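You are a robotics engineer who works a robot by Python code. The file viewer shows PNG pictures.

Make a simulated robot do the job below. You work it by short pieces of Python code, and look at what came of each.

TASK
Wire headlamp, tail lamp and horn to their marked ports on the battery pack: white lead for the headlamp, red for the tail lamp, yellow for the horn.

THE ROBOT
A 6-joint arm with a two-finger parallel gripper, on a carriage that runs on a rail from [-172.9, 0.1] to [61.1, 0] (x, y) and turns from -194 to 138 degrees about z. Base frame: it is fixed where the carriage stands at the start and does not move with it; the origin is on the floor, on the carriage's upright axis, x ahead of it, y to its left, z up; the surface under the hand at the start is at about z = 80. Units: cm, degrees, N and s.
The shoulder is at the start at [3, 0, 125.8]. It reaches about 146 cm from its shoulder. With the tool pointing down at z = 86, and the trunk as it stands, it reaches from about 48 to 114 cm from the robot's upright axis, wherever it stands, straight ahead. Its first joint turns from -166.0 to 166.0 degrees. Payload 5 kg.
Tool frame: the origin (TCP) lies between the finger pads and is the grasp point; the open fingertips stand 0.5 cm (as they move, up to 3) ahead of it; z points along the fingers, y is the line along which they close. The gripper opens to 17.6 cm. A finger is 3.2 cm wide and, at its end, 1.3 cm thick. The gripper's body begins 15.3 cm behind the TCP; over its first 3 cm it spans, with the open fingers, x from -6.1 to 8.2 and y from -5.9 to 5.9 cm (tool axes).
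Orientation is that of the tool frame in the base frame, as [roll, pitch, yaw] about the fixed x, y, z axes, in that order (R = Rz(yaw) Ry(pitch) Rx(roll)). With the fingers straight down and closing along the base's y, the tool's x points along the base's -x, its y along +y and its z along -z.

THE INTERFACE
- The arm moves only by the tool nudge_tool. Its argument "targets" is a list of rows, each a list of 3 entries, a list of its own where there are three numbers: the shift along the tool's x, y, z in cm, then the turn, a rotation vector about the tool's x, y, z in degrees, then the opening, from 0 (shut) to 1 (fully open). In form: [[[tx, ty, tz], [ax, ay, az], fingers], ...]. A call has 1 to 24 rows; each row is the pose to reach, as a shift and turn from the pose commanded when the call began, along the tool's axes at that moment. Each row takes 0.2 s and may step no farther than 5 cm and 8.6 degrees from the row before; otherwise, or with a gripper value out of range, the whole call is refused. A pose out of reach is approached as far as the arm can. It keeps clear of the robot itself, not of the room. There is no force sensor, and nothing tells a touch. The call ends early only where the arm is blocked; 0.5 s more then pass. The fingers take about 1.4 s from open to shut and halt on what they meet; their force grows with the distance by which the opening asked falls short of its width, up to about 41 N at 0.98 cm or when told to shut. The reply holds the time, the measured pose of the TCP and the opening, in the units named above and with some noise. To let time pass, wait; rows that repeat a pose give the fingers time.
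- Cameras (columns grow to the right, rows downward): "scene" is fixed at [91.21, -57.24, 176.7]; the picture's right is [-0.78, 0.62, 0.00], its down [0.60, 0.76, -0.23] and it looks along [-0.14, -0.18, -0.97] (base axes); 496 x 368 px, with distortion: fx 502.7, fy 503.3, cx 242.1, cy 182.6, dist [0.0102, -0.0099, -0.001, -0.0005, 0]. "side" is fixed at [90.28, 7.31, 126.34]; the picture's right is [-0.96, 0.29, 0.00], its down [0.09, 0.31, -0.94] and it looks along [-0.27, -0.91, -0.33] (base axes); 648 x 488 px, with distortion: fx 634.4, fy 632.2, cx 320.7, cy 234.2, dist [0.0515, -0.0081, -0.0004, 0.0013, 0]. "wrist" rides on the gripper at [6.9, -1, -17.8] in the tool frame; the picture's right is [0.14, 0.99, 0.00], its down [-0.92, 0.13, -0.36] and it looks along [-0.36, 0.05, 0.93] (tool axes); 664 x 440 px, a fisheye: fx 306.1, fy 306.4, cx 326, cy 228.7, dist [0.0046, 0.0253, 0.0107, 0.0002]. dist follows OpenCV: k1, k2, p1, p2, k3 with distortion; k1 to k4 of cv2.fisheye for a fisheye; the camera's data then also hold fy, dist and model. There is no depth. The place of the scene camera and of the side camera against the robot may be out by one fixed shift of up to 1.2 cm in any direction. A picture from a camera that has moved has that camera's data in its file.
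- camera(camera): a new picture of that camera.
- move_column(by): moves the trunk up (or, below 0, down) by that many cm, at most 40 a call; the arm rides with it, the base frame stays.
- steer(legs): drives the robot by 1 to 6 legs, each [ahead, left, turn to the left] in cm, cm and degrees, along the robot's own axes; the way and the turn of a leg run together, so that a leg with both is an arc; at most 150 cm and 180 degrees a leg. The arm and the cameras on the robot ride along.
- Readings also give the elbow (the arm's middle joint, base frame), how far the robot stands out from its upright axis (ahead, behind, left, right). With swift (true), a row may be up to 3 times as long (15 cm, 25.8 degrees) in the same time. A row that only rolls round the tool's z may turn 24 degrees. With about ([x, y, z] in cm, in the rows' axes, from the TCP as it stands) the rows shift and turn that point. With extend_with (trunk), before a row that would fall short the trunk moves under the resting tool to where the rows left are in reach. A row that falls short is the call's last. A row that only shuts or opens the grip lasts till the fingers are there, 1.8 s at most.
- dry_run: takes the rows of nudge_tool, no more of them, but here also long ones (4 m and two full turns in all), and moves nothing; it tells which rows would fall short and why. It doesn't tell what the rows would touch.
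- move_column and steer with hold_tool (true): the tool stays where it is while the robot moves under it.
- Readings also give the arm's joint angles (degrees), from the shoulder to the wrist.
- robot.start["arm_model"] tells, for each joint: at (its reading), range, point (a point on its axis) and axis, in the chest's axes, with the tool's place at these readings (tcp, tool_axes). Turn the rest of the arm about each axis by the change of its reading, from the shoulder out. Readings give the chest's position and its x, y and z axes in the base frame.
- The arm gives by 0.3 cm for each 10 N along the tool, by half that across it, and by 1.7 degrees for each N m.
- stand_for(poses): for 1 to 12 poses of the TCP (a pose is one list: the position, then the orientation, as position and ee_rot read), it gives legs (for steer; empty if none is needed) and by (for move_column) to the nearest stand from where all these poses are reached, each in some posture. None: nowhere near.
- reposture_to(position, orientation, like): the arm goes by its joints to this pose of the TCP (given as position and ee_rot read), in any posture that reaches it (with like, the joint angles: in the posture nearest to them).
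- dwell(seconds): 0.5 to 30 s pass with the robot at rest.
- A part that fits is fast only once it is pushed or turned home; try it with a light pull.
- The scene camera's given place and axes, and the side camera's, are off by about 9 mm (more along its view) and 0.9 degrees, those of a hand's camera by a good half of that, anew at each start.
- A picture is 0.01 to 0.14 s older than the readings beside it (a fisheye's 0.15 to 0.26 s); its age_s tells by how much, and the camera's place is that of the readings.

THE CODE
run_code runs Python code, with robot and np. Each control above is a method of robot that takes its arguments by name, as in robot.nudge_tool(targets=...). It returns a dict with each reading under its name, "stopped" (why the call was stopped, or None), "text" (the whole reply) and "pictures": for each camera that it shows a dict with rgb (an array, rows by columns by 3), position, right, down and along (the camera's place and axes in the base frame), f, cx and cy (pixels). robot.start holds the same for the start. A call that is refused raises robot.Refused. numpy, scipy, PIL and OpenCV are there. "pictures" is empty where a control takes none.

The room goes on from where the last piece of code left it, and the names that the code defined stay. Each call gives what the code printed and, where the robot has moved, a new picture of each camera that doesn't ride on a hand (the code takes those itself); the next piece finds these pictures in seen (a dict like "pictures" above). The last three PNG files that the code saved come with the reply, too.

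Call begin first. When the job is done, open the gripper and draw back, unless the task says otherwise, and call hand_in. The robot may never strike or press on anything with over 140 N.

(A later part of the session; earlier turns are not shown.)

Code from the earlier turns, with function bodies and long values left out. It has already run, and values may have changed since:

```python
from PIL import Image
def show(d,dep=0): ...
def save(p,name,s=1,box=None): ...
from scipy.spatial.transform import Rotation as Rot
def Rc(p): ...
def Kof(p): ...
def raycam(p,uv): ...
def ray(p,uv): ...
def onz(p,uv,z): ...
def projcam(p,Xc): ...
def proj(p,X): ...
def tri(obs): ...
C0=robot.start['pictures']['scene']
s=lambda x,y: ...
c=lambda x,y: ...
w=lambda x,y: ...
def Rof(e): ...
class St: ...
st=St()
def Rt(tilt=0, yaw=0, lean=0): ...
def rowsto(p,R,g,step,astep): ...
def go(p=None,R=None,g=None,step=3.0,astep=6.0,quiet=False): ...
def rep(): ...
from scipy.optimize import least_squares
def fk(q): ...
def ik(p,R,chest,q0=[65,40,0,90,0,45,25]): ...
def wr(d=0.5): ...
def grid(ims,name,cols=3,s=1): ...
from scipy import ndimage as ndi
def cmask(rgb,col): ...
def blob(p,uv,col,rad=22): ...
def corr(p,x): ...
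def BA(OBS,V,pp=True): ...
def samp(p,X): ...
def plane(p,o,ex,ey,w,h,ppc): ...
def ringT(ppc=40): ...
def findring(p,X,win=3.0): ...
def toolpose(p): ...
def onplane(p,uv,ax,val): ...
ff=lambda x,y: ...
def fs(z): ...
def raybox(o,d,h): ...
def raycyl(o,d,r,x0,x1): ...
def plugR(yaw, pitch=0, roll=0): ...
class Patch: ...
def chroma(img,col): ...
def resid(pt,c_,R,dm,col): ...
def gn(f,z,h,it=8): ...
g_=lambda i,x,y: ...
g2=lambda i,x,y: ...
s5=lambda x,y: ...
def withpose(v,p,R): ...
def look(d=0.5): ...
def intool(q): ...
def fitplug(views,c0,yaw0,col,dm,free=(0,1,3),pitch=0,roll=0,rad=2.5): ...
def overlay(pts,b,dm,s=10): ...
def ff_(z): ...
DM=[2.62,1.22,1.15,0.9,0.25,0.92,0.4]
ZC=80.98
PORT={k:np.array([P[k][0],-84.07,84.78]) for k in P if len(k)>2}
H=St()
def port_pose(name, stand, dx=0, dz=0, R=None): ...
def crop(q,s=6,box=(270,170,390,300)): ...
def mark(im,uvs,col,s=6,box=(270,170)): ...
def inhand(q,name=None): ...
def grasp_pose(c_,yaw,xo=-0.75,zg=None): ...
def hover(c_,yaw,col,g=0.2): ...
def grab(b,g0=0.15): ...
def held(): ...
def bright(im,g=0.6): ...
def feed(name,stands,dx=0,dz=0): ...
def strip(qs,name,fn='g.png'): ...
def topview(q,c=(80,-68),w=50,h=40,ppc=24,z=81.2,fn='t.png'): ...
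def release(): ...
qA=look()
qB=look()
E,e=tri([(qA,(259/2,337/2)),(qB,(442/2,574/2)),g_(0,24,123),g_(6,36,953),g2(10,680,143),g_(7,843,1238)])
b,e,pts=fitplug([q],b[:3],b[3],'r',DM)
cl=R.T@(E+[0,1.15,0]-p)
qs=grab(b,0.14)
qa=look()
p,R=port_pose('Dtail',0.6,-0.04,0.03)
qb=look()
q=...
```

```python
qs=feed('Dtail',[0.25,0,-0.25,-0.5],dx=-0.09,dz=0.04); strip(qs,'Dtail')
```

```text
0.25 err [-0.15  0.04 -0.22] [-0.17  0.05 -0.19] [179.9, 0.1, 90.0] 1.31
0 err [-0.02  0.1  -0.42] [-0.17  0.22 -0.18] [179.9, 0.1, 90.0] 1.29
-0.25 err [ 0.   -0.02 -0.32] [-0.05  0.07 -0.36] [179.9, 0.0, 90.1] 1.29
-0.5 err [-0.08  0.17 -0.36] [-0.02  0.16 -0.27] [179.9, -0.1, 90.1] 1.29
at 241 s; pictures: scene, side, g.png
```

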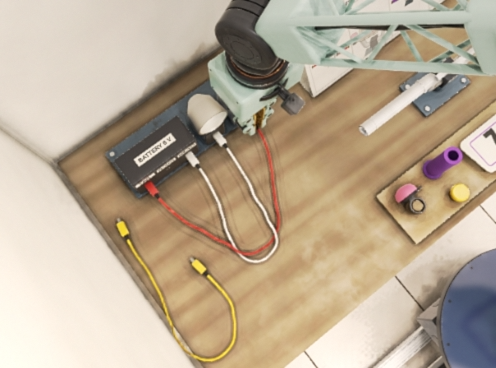

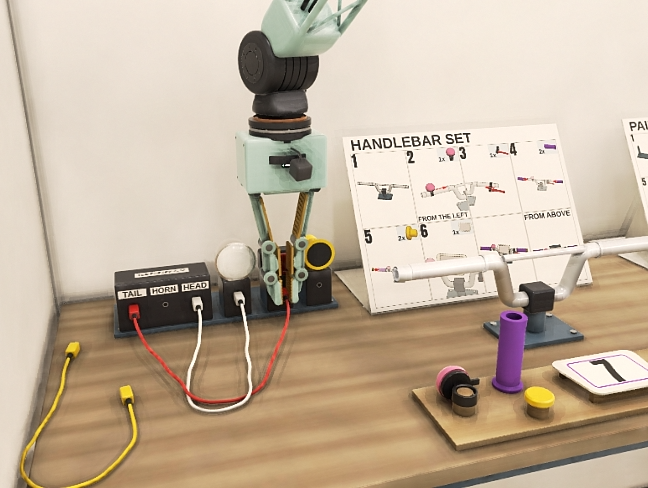

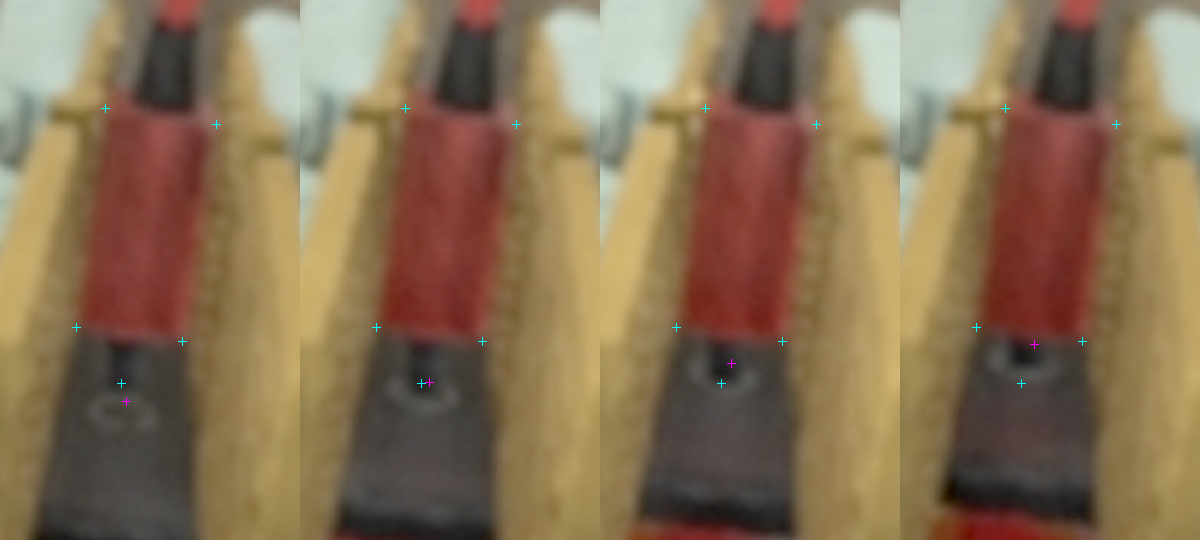

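```python
qs=feed('Dtail',[-0.9,-1.15,-1.35,-0.8,-1.25,-0.98],dx=-0.09,dz=0.0); strip(qs,'Dtail')
```

```text
-0.9 err [-0.14  0.33 -0.1 ] [-0.13  0.46 -0.07] [179.9, -0.5, 90.0] 1.29
-1.15 err [-0.07  0.29 -0.23] [-0.03  0.28 -0.2 ] [179.9, -0.4, 90.0] 1.29
-1.35 err [-0.22  0.4  -0.22] [-0.13  0.28 -0.27] [180.0, -0.4, 89.9] 1.29
-0.8 err [-0.23 -0.12 -0.24] [-0.19 -0.07 -0.24] [180.0, 0.3, 90.0] 1.29
-1.25 err [-0.23  0.32 -0.22] [-0.15  0.4  -0.2 ] [179.9, -0.1, 89.9] 1.29
-0.98 err [-0.23  0.05 -0.23] [-0.04  0.04 -0.26] [180.0, 0.0, 90.0] 1.29
at 249 s; pictures: scene, side, g.png
```

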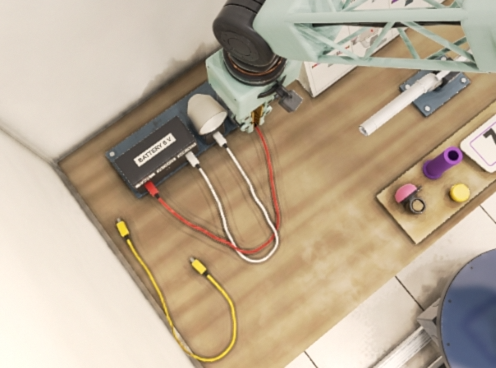

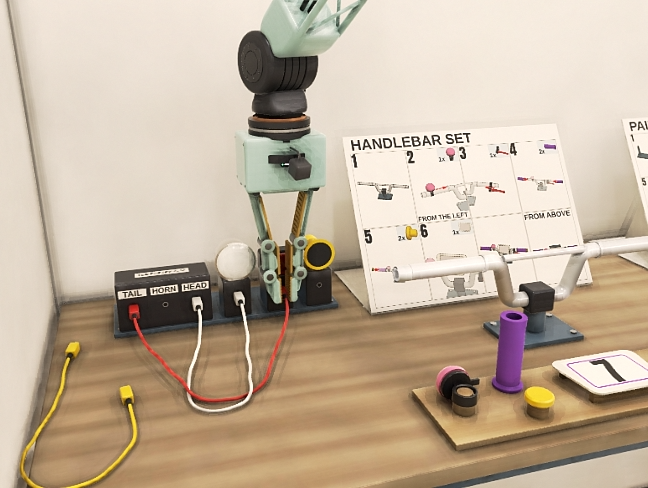

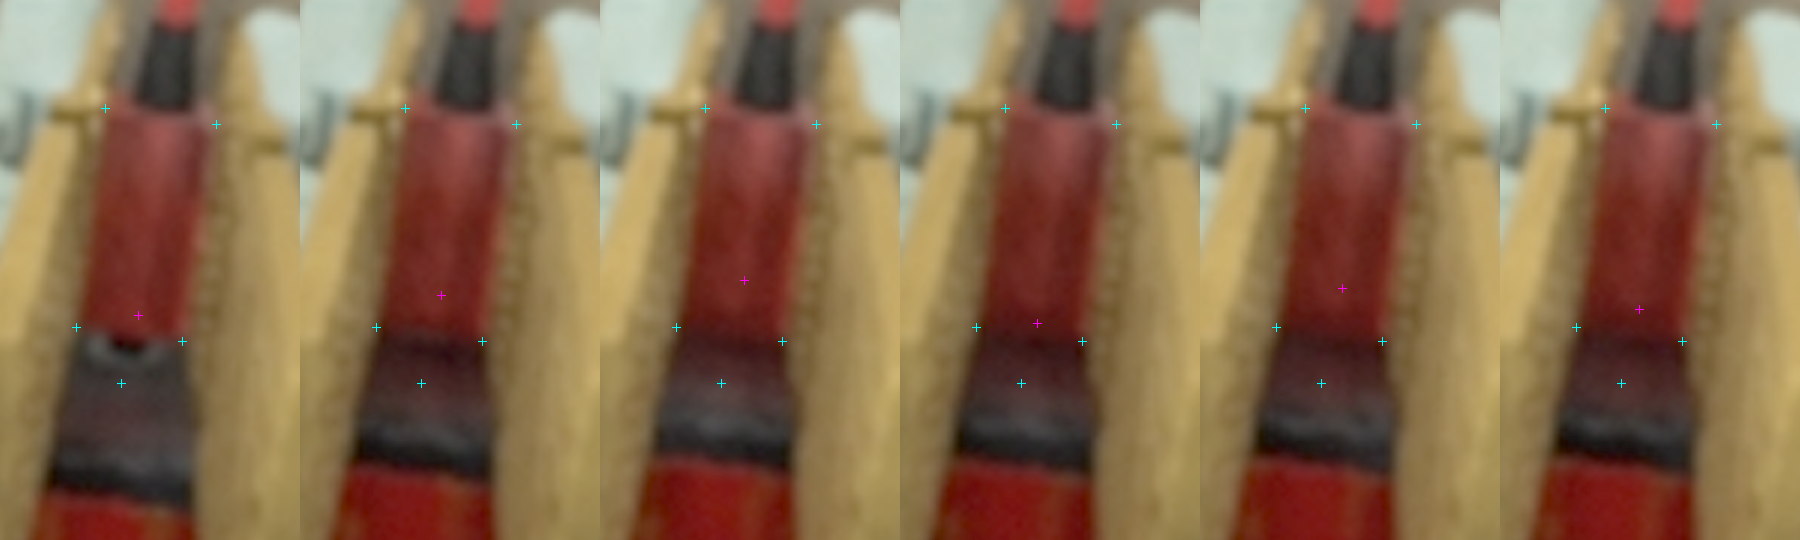

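```python
release()
go([70,-76,97],Rt(0,-50),g=0.5); qC=look(); save(qC,'w.png',2)
go([86,-68,97],Rt(0),g=0.16); q=look(); topview(q,(80,-66),50,44)
save(robot.camera(camera='side')['pictures']['side'],'s.png',3,(0,100,480,488))
```

```text
t 252.3 cmd [ 68.96 -78.58  93.83] err [-0.21  0.04 -0.2 ] rot [-0.2 -0.2  0. ] gap 2.77 q [66.6, 40.3, 0.0, 87.8, 0.1, 51.5, 23.4]
t 254.5 cmd [ 70. -76.  97.] err [-0.19  0.14 -0.12] rot [-0.1  -0.35 -0.2 ] gap 8.8 q [65.3, 37.5, 0.0, 89.1, 0.4, 53.1, 74.7]
t 257.3 cmd [ 86. -68.  97.] err [-0.09  0.03 -0.24] rot [-0.2  0.1 -0. ] gap 2.79 q [53.0, 38.7, 0.0, 86.7, -0.1, 54.5, 37.1]
at 258 s; pictures: scene, side, w.png, t.png, s.png
```

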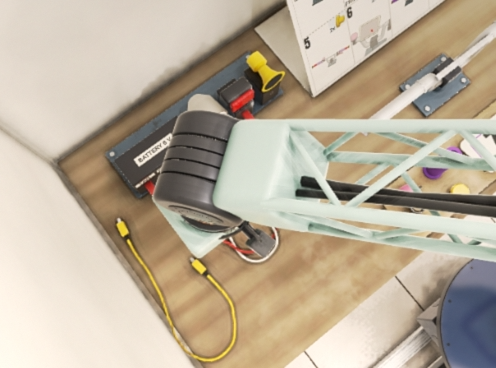

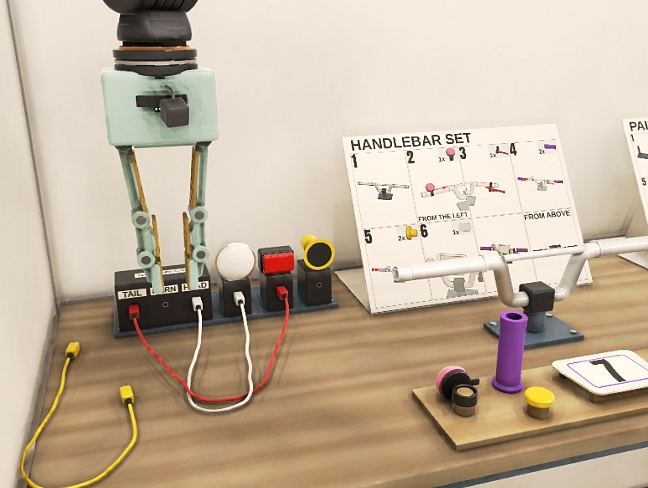

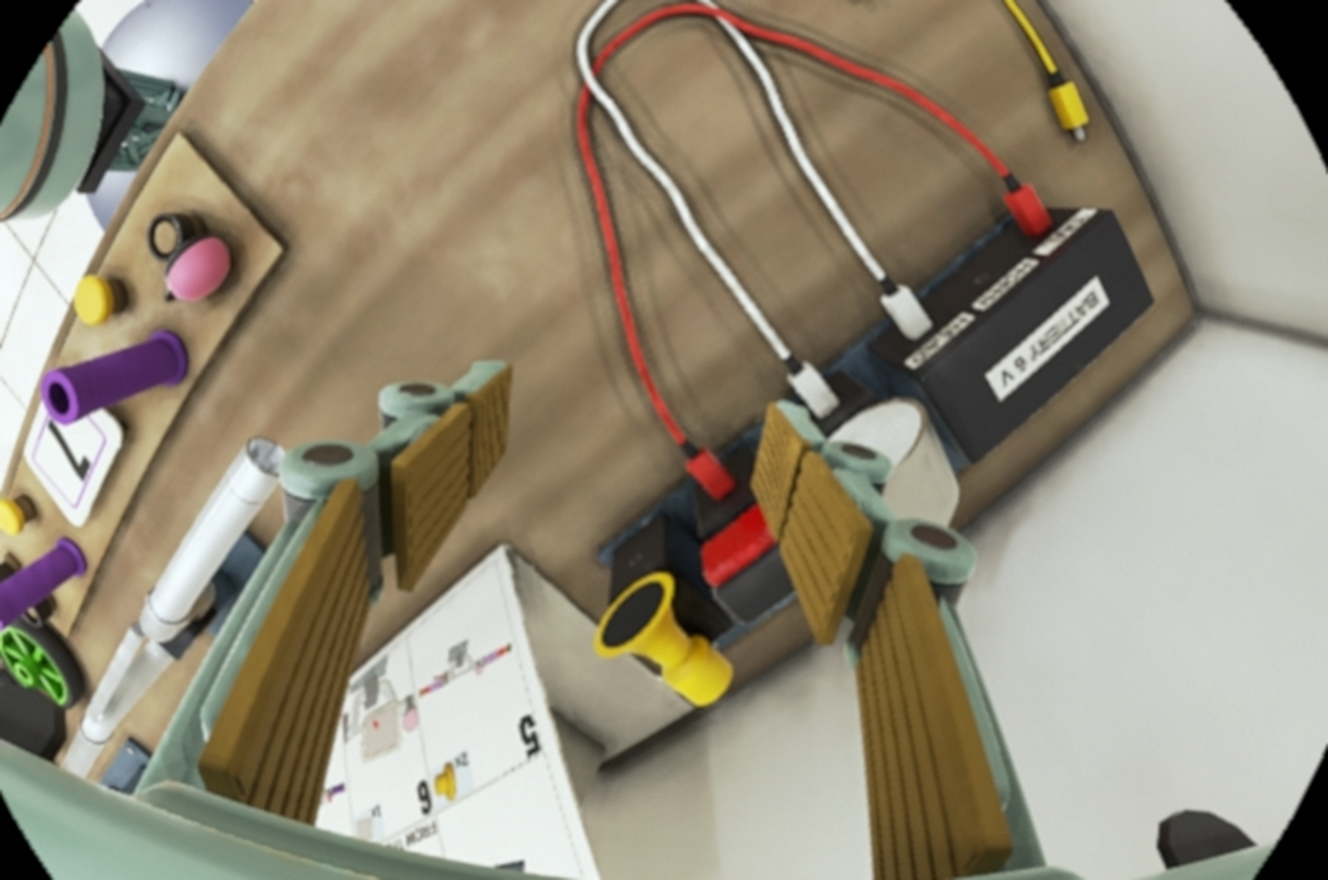

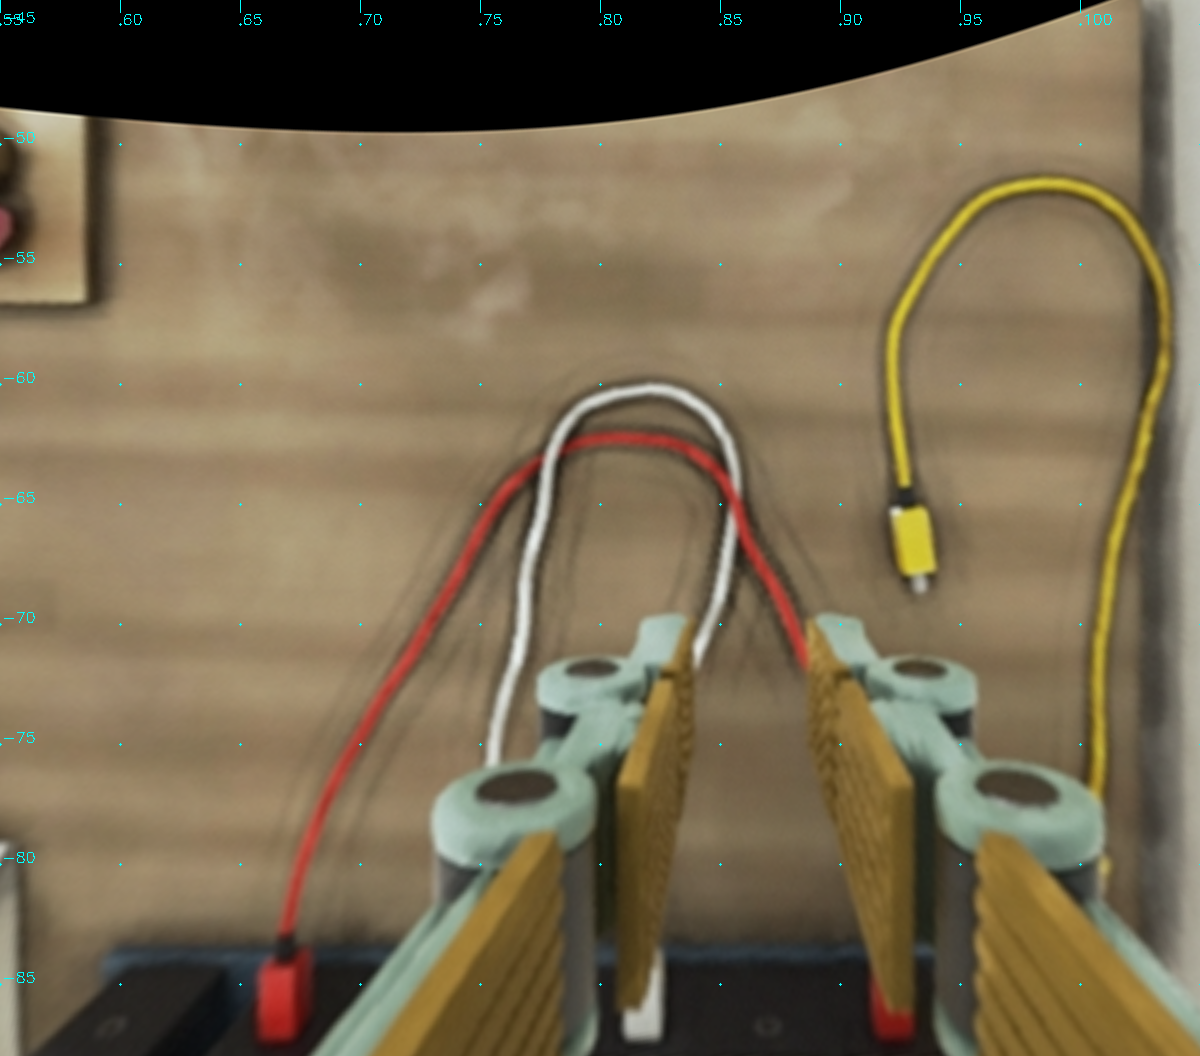

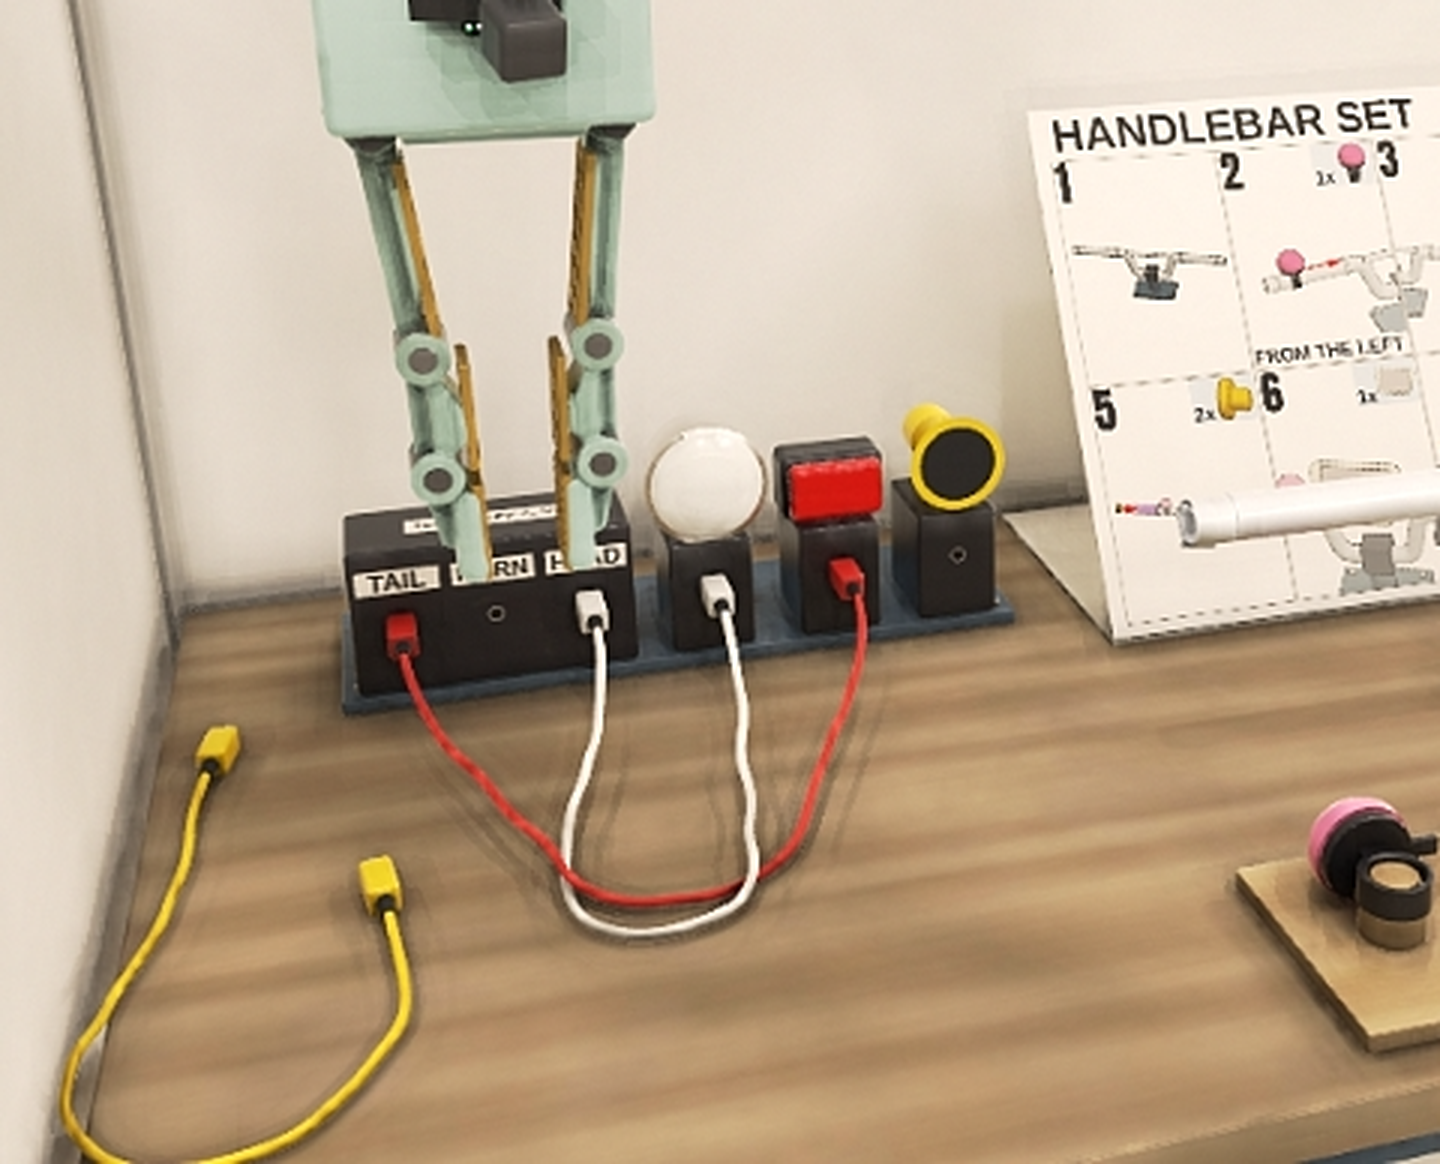

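```python
q,b,pts=hover(np.array([93.05,-66.45,ZC]),8,'y',g=0.18); Image.fromarray(overlay(pts,b,DM)[0]).save('o.png')
assert np.linalg.norm(b[:2]-[93.05,-66.45])<0.6
qs=grab(b); held(); H.c=np.array([-0.78,0,2.05]); strip(qs,None); qy2=qs[2]
def dry(poses):
    rows=[[(st.R.T@(np.array(p,float)-st.p)).tolist(),Rot.from_matrix(st.R.T@R).as_rotvec(degrees=True).tolist(),st.g] for p,R in poses]
    print(robot.dry_run(targets=rows)['text'])
dry([([86,-55,90],Rt(0,-30)),([78,-45,92],Rt(0,-70)),([74,-33,92],Rt(0,-90)),([72,-22,92],Rt(0,-90))])
```

```text
fit [ 93.09 -66.44  80.98   8.35   0.     0.  ] 16.522658451341456
t 261.9 cmd [ 92.98 -65.7   82.93] err [-0.15 -0.01 -0.07] rot [ 0.01 -0.1  -0.15] gap 2.59 q [48.6, 47.8, 0.0, 87.0, 0.1, 45.1, 33.2]
t 265.0 cmd [ 92.98 -65.7   82.93] err [-0.12 -0.05 -0.19] rot [-0.    0.   -0.15] gap 1.33 q [48.5, 47.9, 0.0, 87.0, 0.0, 45.1, 33.3]
[-0.75  0.    1.95]
t 266.0 cmd [ 92.98 -65.7   83.53] err [-0.11 -0.08 -0.16] rot [-0.    0.   -0.15] gap 1.33 q [48.5, 47.6, 0.0, 86.7, 0.0, 45.7, 33.3]
t 266.5 cmd [ 92.98 -65.7   83.53] err [-0.11 -0.08 -0.2 ] rot [-0.    0.   -0.15] gap 1.33 q [48.5, 47.6, 0.0, 86.8, 0.0, 45.6, 33.3]
every row is in reach
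at 266 s; pictures: scene, side, o.png, g.png
```

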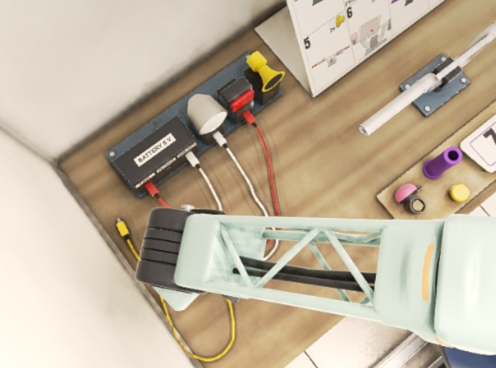

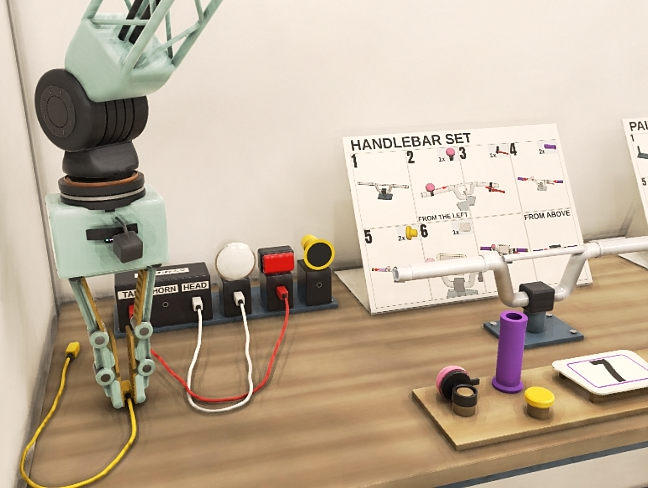

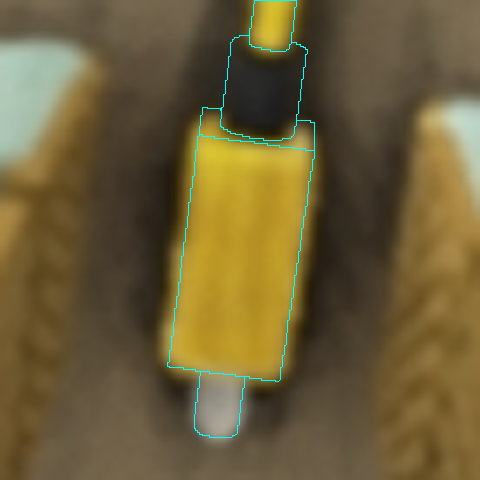

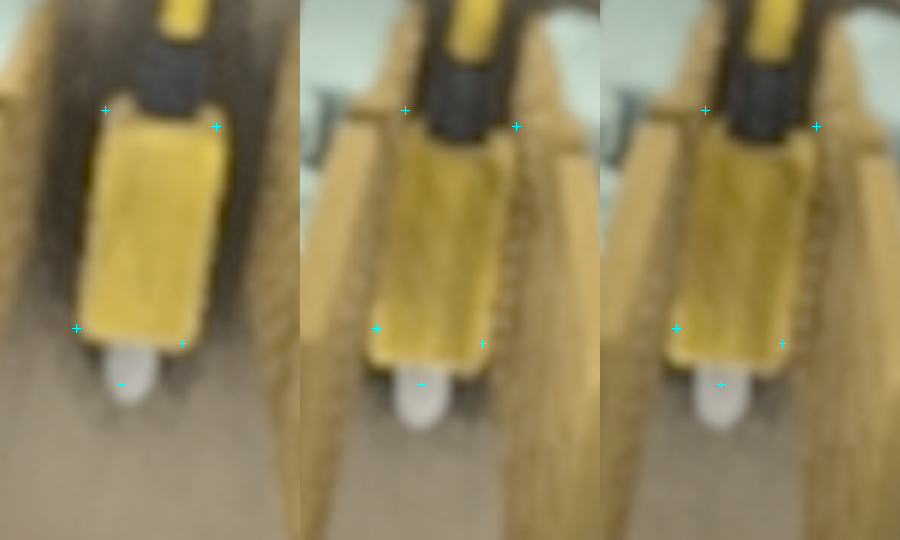

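```python
H.c=np.array([-1.13,0,2.04])
go(st.p+[0,0,5.5],step=0.8); held()
go([86,-55,90],Rt(0,-35),step=1.2,astep=5); held()
go([78,-45,91],Rt(0,-75),step=1.2,astep=5); held()
go([74,-36,91],Rt(0,-92),step=1.0,astep=5); held()
q=look(); save(q,'w.png',2)
save(robot.camera(camera='scene')['pictures']['scene'],'c.png',3,(50,100,400,368))
```

```text
t 268.3 cmd [ 92.98 -65.7   89.03] err [-0.29 -0.09 -0.28] rot [-0.    0.   -0.15] gap 1.33 q [48.6, 44.6, 0.0, 85.5, 0.0, 49.9, 33.3]
t 270.9 cmd [ 86. -55.  90.] err [-0.37 -0.09 -0.3 ] rot [-0.08  0.06  0.1 ] gap 1.33 q [47.1, 35.4, 0.0, 104.4, -0.1, 40.1, 77.9]
t 273.5 cmd [ 78. -45.  91.] err [-0.39 -0.04 -0.2 ] rot [ 0.03 -0.1   0.  ] gap 1.33 q [46.4, 27.1, 0.0, 121.0, 0.3, 31.9, 118.4]
t 276.1 cmd [ 74. -36.  91.] err [-0.2   0.07 -0.1 ] rot [ 0.01  0.2  -0.  ] gap 1.33 q [42.5, 22.0, 0.0, 131.9, -0.2, 26.3, 139.7]
at 277 s; pictures: scene, side, w.png, c.png
```

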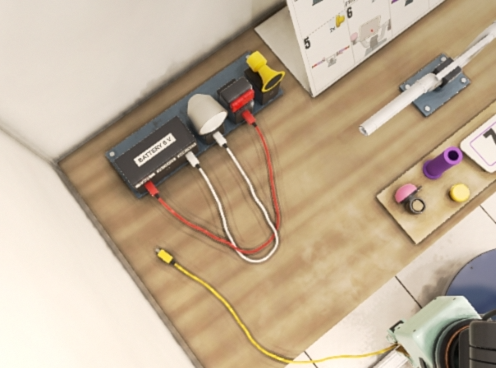

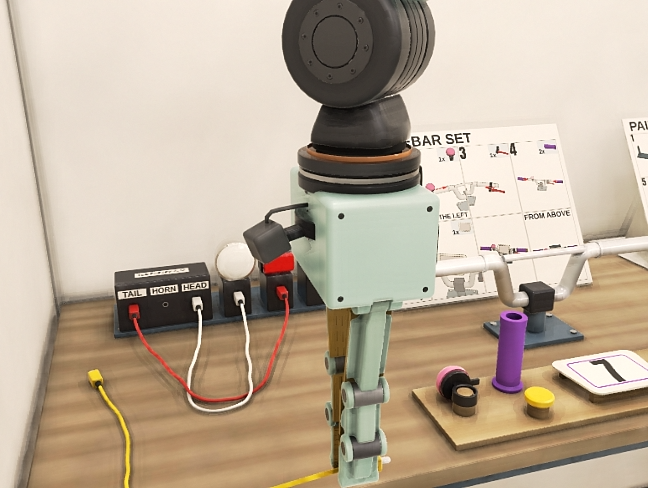

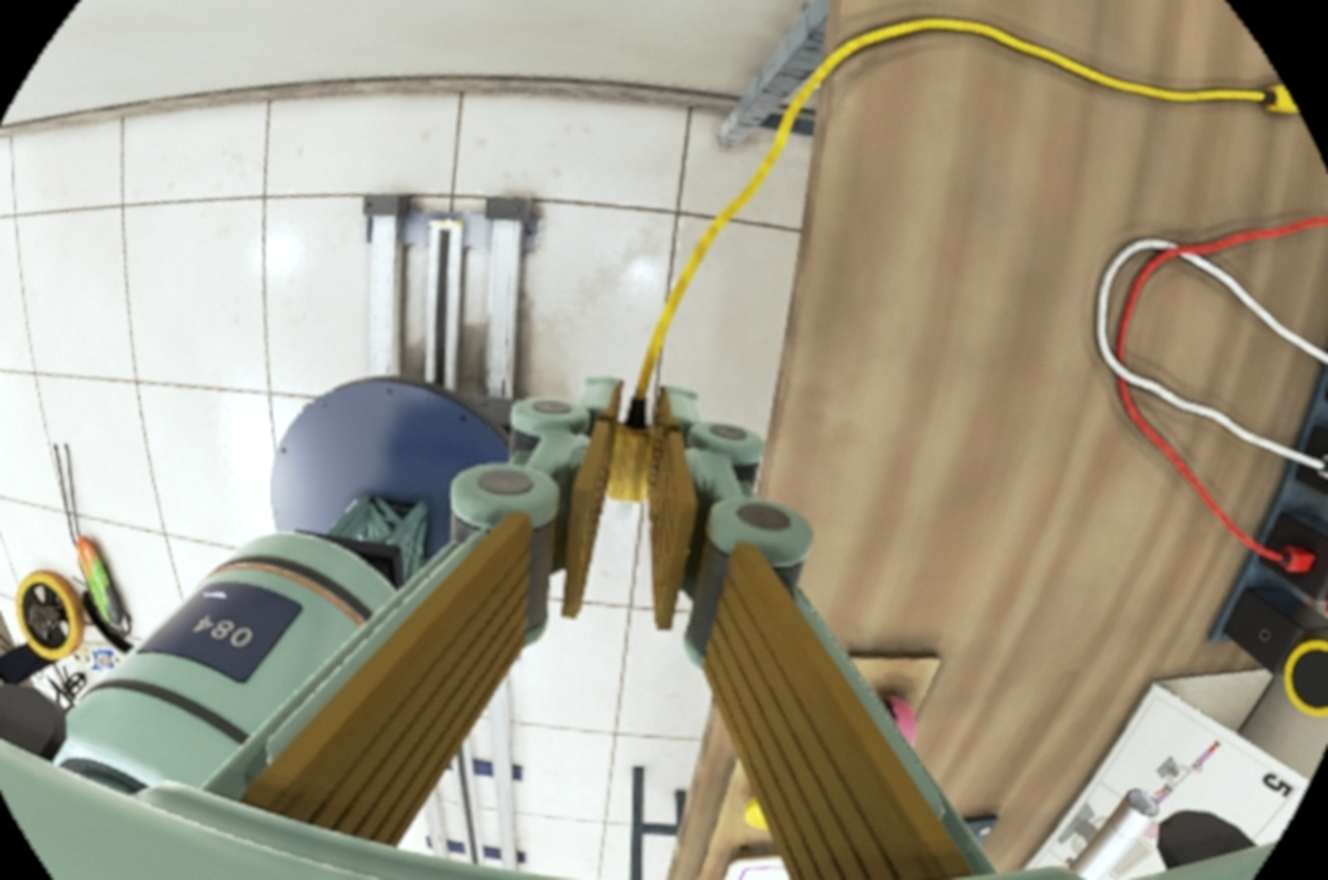

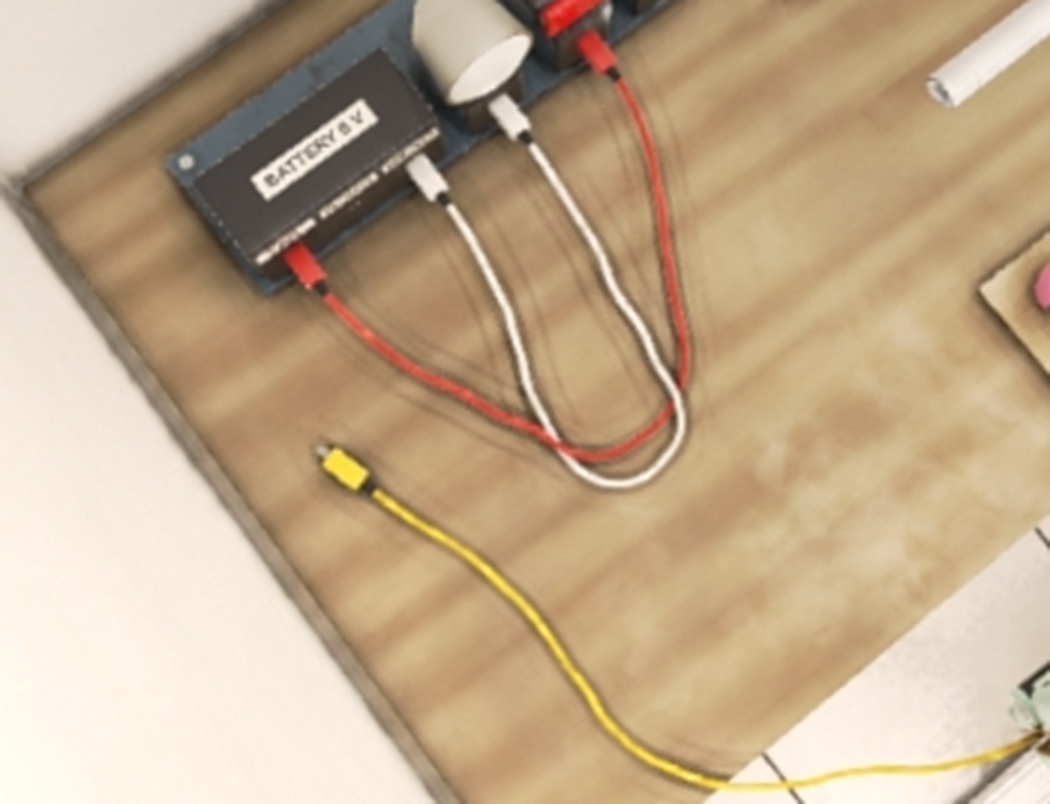

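```python
cp={'y1':c(218,595),'y2':c(313,548),'w1':c(435,561),'w2':c(483,471),'r1':c(733,394),'r2':c(833,380)}
Pk={'y1':[100.45,-80.95,81.2],'y2':[93.88,-79.57,81.2],'w1':[88.33,-74.28,81.2],'w2':[82.42,-77.03,81.2],'r1':[66.64,-71.35,81.2],'r2':[60.9,-68.0,81.2]}
o=least_squares(lambda z:np.r_[np.concatenate([proj(corr(C0,z),Pk[k])[0]-uv for k,uv in cp.items()]),z*0.3],np.zeros(6)); CX=o.x; print(CX,np.abs(o.fun[:-6]).max())
def y1scene(guess):
    pc=corr(robot.camera(camera='scene')['pictures']['scene'],CX)
    im=plane(pc,[guess[0],guess[1],81.2],[1,0,0],[0,-1,0],16,16,20)
    m=ndi.binary_opening(cmask(im,'y'),iterations=7); 
    if not m.any(): return None
    ij=np.argwhere(m); cc=ij.mean(0); u,s_,vt=np.linalg.svd(ij-cc,full_matrices=False); d=vt[0]*np.sign(vt[0][0])
    return np.array([guess[0]-8+(cc[1]+.5)/20,guess[1]+8-(cc[0]+.5)/20,np.degrees(np.arctan2(d[1],d[0]))])
y1=y1scene([97,-71]); print(y1)
for tgt in [[71,-36,92],[68,-36,93],[65.5,-35.5,93]]:
    go(tgt,step=0.8); held(); y1=y1scene(y1); print(y1)
    if y1[0]<93.6: break
```

```text
[ 0.82 -0.11  1.37 -0.4  -0.13 -0.59] 0.5480062792947535
[ 97.13 -71.79  15.65]
t 278.1 cmd [ 71. -36.  92.] err [-0.12  0.07 -0.21] rot [-0.01 -0.2  -0.1 ] gap 1.33 q [45.1, 19.9, 0.0, 134.3, 0.5, 25.7, 136.6]
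[ 96.17 -69.7   15.78]
t 279.4 cmd [ 68. -36.  93.] err [-0.21 -0.03 -0.27] rot [-0.09  0.2   0.  ] gap 1.33 q [47.3, 17.8, 0.0, 136.1, -0.5, 26.2, 135.2]
[ 95.17 -67.6   17.63]
t 280.6 cmd [ 65.5 -35.5  93. ] err [-0.23  0.14 -0.25] rot [-0.1  0.1  0. ] gap 1.33 q [49.1, 16.6, 0.0, 138.4, -0.4, 24.9, 133.3]
[ 94.25 -65.9   21.92]
at 281 s; pictures: scene, side
```

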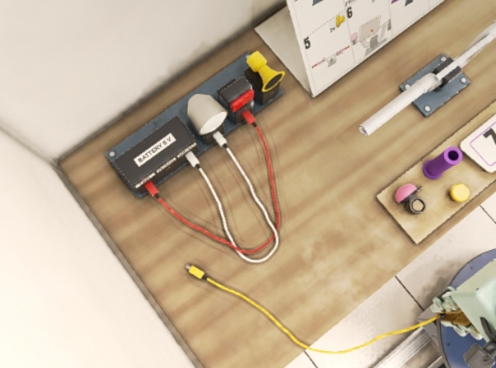

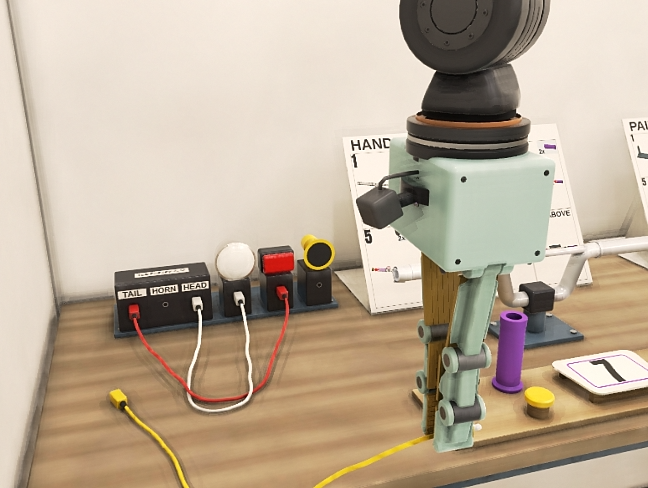

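```python
go([65,-35.5,96],step=0.8); held(); y1=y1scene(y1); print(y1)
go([67,-50,94],Rt(0,-75),step=1.2,astep=5); held()
go([68,-63,92],Rt(0,-45),step=1.2,astep=5); held()
go([66,-74,88],Rt(0,-20),step=1.0,astep=5); held(); y1=y1scene(y1); print(y1)
p,R=port_pose('Dhorn',2.5); go(p,R,step=0.8,astep=4); held(); qa=look()
p,R=port_pose('Dhorn',0.6,-0.04,0.03); go(p,R,step=0.6); held(); qb=look()
strip([qy2,qa,qb],'Dhorn')
for q in (qa,qb): print(findring(q,PORT['Dhorn'],2.2)[1:3])
print(PORT['Dhorn'],y1scene(y1))
```

```text
t 281.9 cmd [ 65.  -35.5  96. ] err [-0.19 -0.04 -0.15] rot [-0.09  0.2   0.1 ] gap 1.33 q [49.5, 13.5, 0.0, 137.1, -0.4, 29.3, 132.9]
[ 93.22 -64.32  23.48]
t 285.4 cmd [ 67. -50.  94.] err [-0.27 -0.   -0.32] rot [-0.09 -0.44 -0.2 ] gap 1.26 q [57.5, 23.0, 0.0, 123.6, 0.5, 33.0, 107.4]
t 288.0 cmd [ 68. -63.  92.] err [-0.27  0.09 -0.31] rot [-0.14 -0.42 -0.3 ] gap 1.26 q [62.4, 31.6, 0.0, 109.5, 0.5, 38.6, 72.4]
t 290.8 cmd [ 66. -74.  88.] err [-0.08 -0.16 -0.25] rot [-0.29 -0.21 -0.2 ] gap 1.26 q [67.3, 39.9, 0.0, 97.7, 0.2, 42.0, 42.8]
[ 92.64 -63.74  41.75]
t 292.8 cmd [ 62.51 -78.23  86.82] err [-0.23  0.   -0.26] rot [-0.1 -0.2 -0.2] gap 1.26 q [70.6, 42.3, 0.0, 94.0, 0.2, 43.5, 19.4]
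t 294.5 cmd [ 62.47 -80.13  86.85] err [-0.08  0.05 -0.04] rot [-0.1 -0.1 -0.3] gap 1.26 q [71.1, 43.5, 0.0, 91.2, 0.1, 45.2, 19.1]
(0.8198898434638977, array([ 62.51, -84.07,  84.91]))
(0.6955273747444153, array([ 62.51, -84.07,  84.91]))
[ 62.51 -84.07  84.78] [ 93.21 -64.38  35.97]
at 295 s; pictures: scene, side, g.png
```

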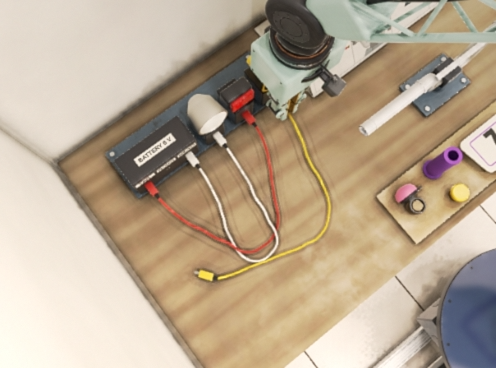

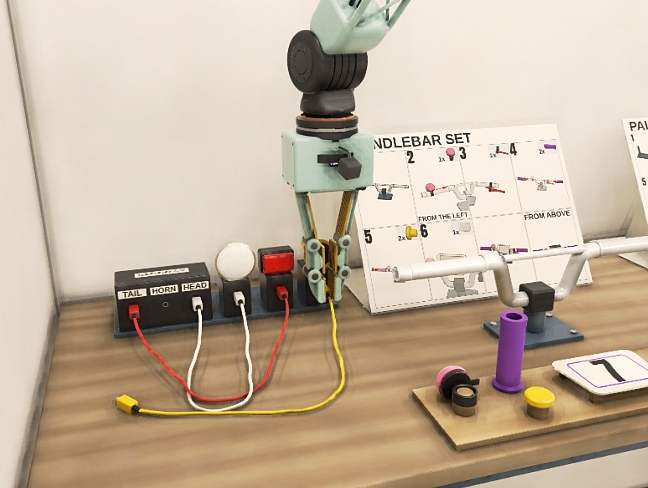

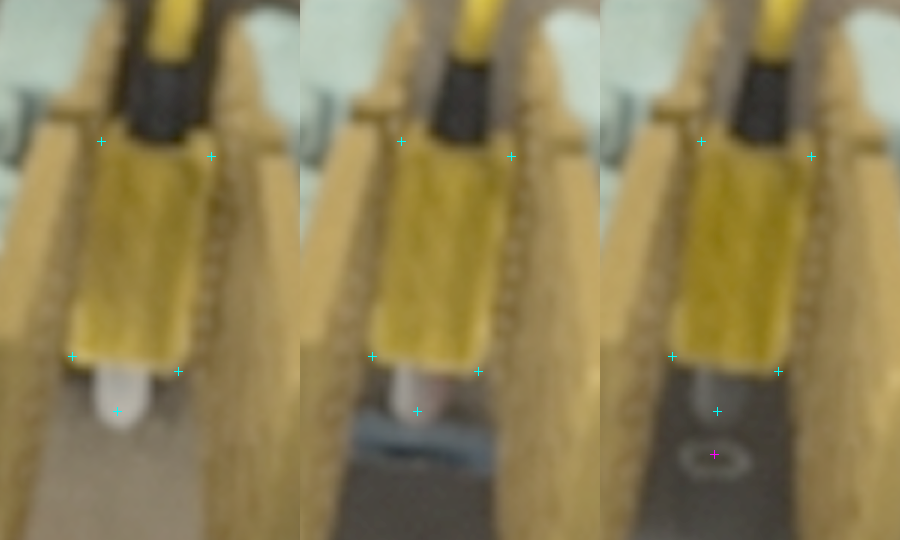

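```python
qs=feed('Dhorn',[0.25,0,-0.25,-0.5],dx=-0.05,dz=0.02); strip(qs,'Dhorn')
```

```text
0.25 err [-0.16 -0.01 -0.18] [-0.12  0.04 -0.11] [179.9, 0.2, 89.7] 1.26
0 err [-0.08  0.04 -0.34] [-0.14  0.05 -0.07] [179.8, 0.1, 89.8] 1.26
-0.25 err [-0.27  0.23 -0.26] [-0.03  0.11 -0.23] [179.8, 0.2, 89.9] 1.26
-0.5 err [-0.15  0.2  -0.11] [ 0.    0.25 -0.12] [179.8, 0.1, 89.9] 1.26
at 300 s; pictures: scene, side, g.png
```

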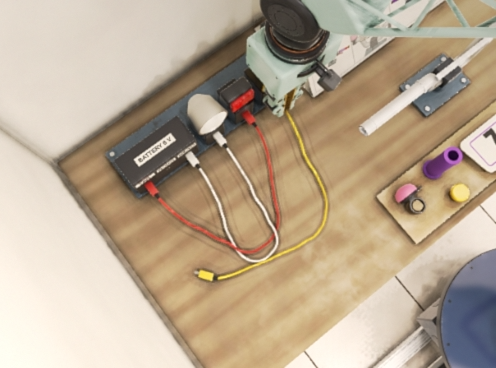

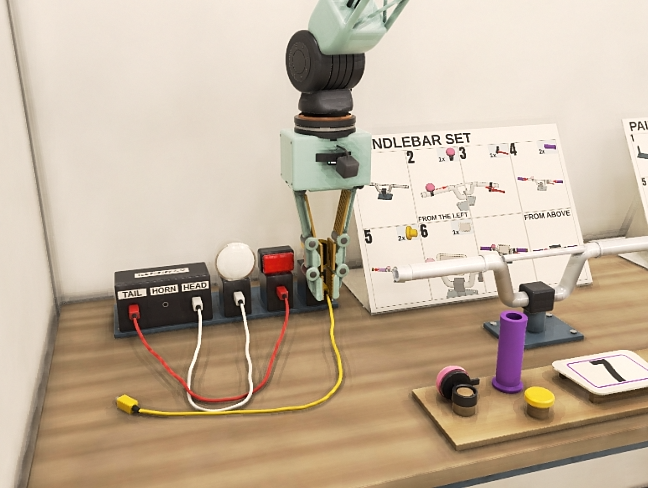

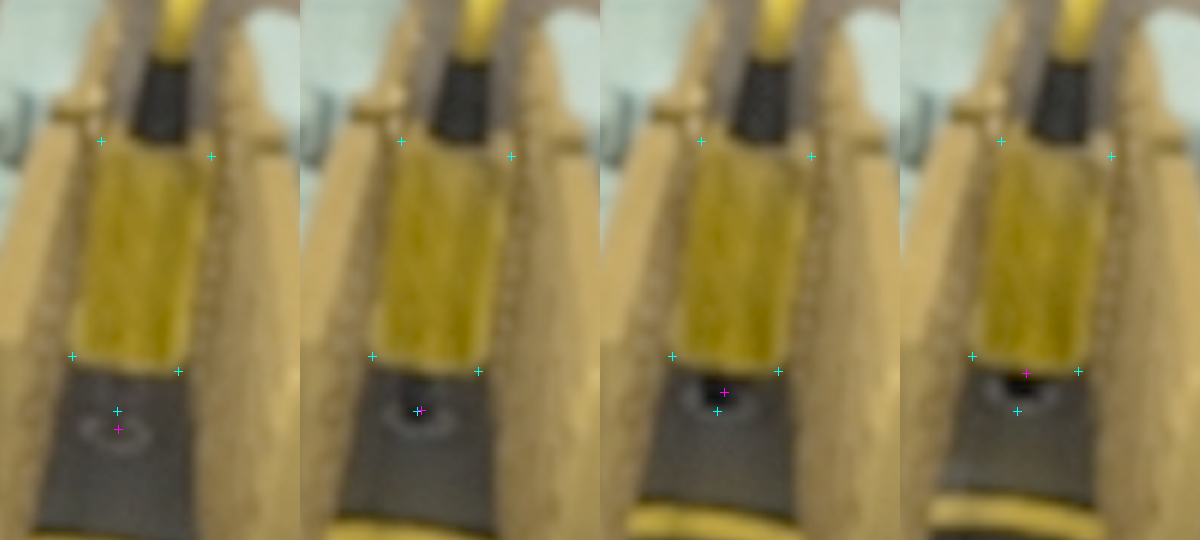

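```python
qs=feed('Dhorn',[-0.9,-1.15,-1.35,-0.8,-1.25,-0.98],dx=-0.04,dz=0.02); strip(qs,'Dhorn')
```

```text
-0.9 err [-0.12  0.27 -0.14] [-0.16  0.35 -0.2 ] [179.8, -0.3, 89.9] 1.26
-1.15 err [-0.19  0.27 -0.16] [-0.09  0.36 -0.32] [179.8, -0.1, 89.8] 1.26
-1.35 err [-0.25  0.41 -0.2 ] [-0.13  0.34 -0.23] [179.8, -0.5, 89.8] 1.26
-0.8 err [-0.25 -0.11 -0.23] [-0.04 -0.13 -0.15] [179.8, 0.2, 89.9] 1.26
-1.25 err [-0.25  0.32 -0.21] [-0.09  0.38 -0.17] [179.8, -0.2, 90.0] 1.26
-0.98 err [-0.25  0.06 -0.22] [-0.01  0.1  -0.16] [179.7, 0.0, 89.9] 1.26
at 307 s; pictures: scene, side, g.png
```

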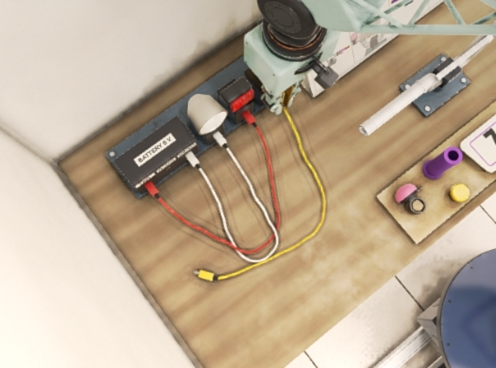

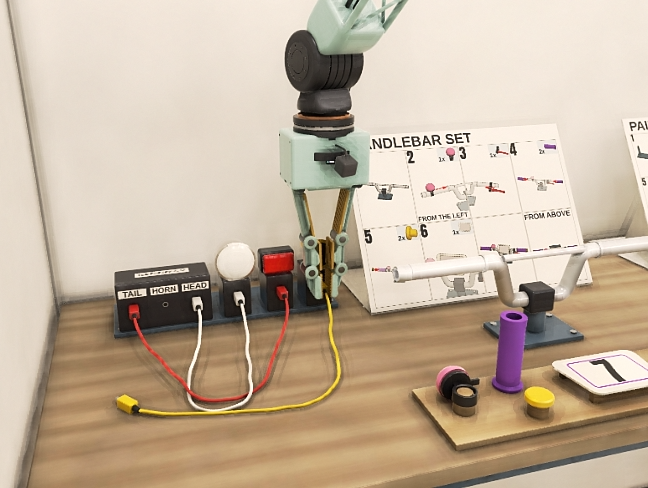

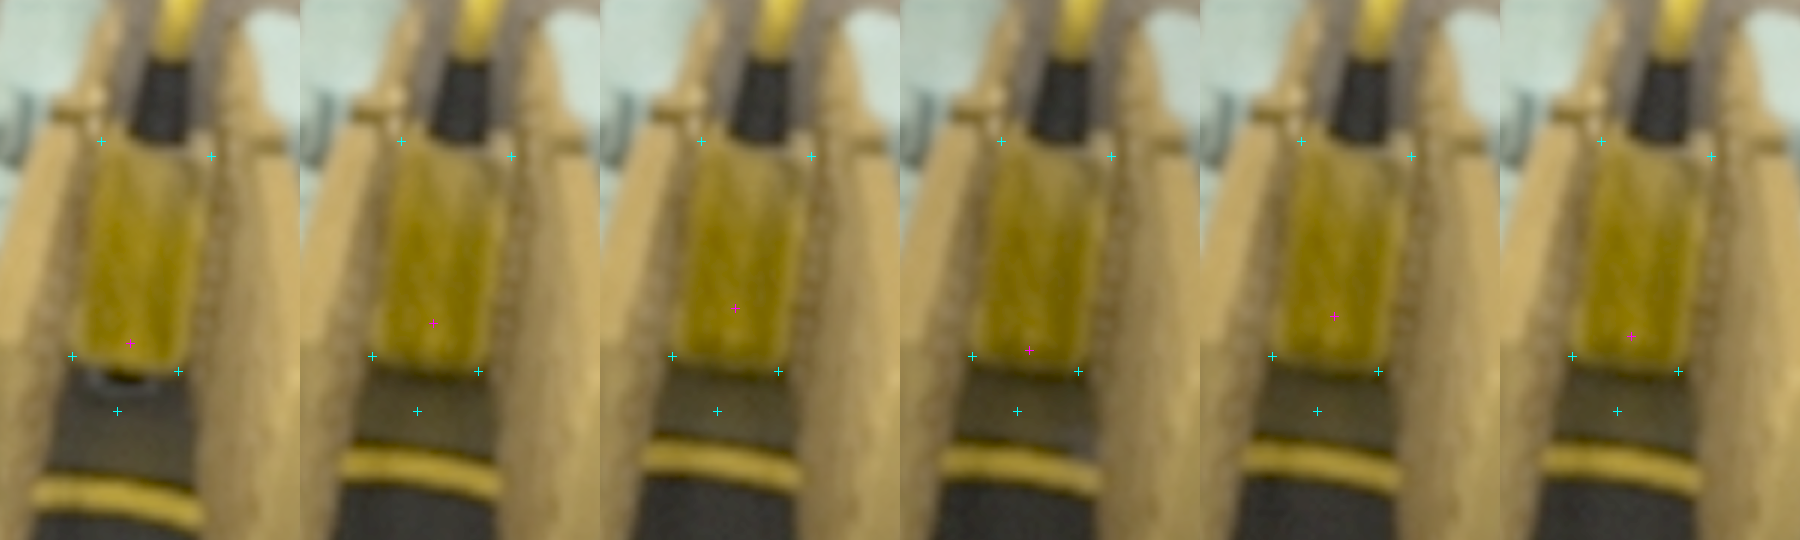

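```python
release()
go([84,-66,97],Rt(0,20),g=0.18); q=look(); topview(q,(80,-66),50,44)
q,b,pts=hover(np.array([93.2,-64.4,ZC]),36,'y',g=0.18); Image.fromarray(overlay(pts,b,DM)[0]).save('o.png'); rep()
```

```text
t 311.1 cmd [ 62.47 -78.21  93.84] err [-0.26  0.03 -0.26] rot [-0.4 -0.3  0. ] gap 2.84 q [70.7, 38.4, 0.0, 92.0, 0.2, 49.1, 19.3]
t 313.3 cmd [ 84. -66.  97.] err [-0.24 -0.02 -0.17] rot [-0.23  0.34 -0.3 ] gap 3.21 q [53.2, 36.5, 0.0, 91.3, -0.4, 52.2, 17.3]
fit [ 93.04 -64.44  80.98  39.17   0.     0.  ] 17.93214462583453
t 316.7 cmd [ 92.76 -63.79  85.43] err [-0.18 -0.08 -0.19] rot [ 0.12 -0.16 -0.1 ] gap 3.21 q [47.9, 45.4, 0.0, 89.0, 0.3, 45.6, 6.1]
at 317 s; pictures: scene, side, t.png, o.png
```

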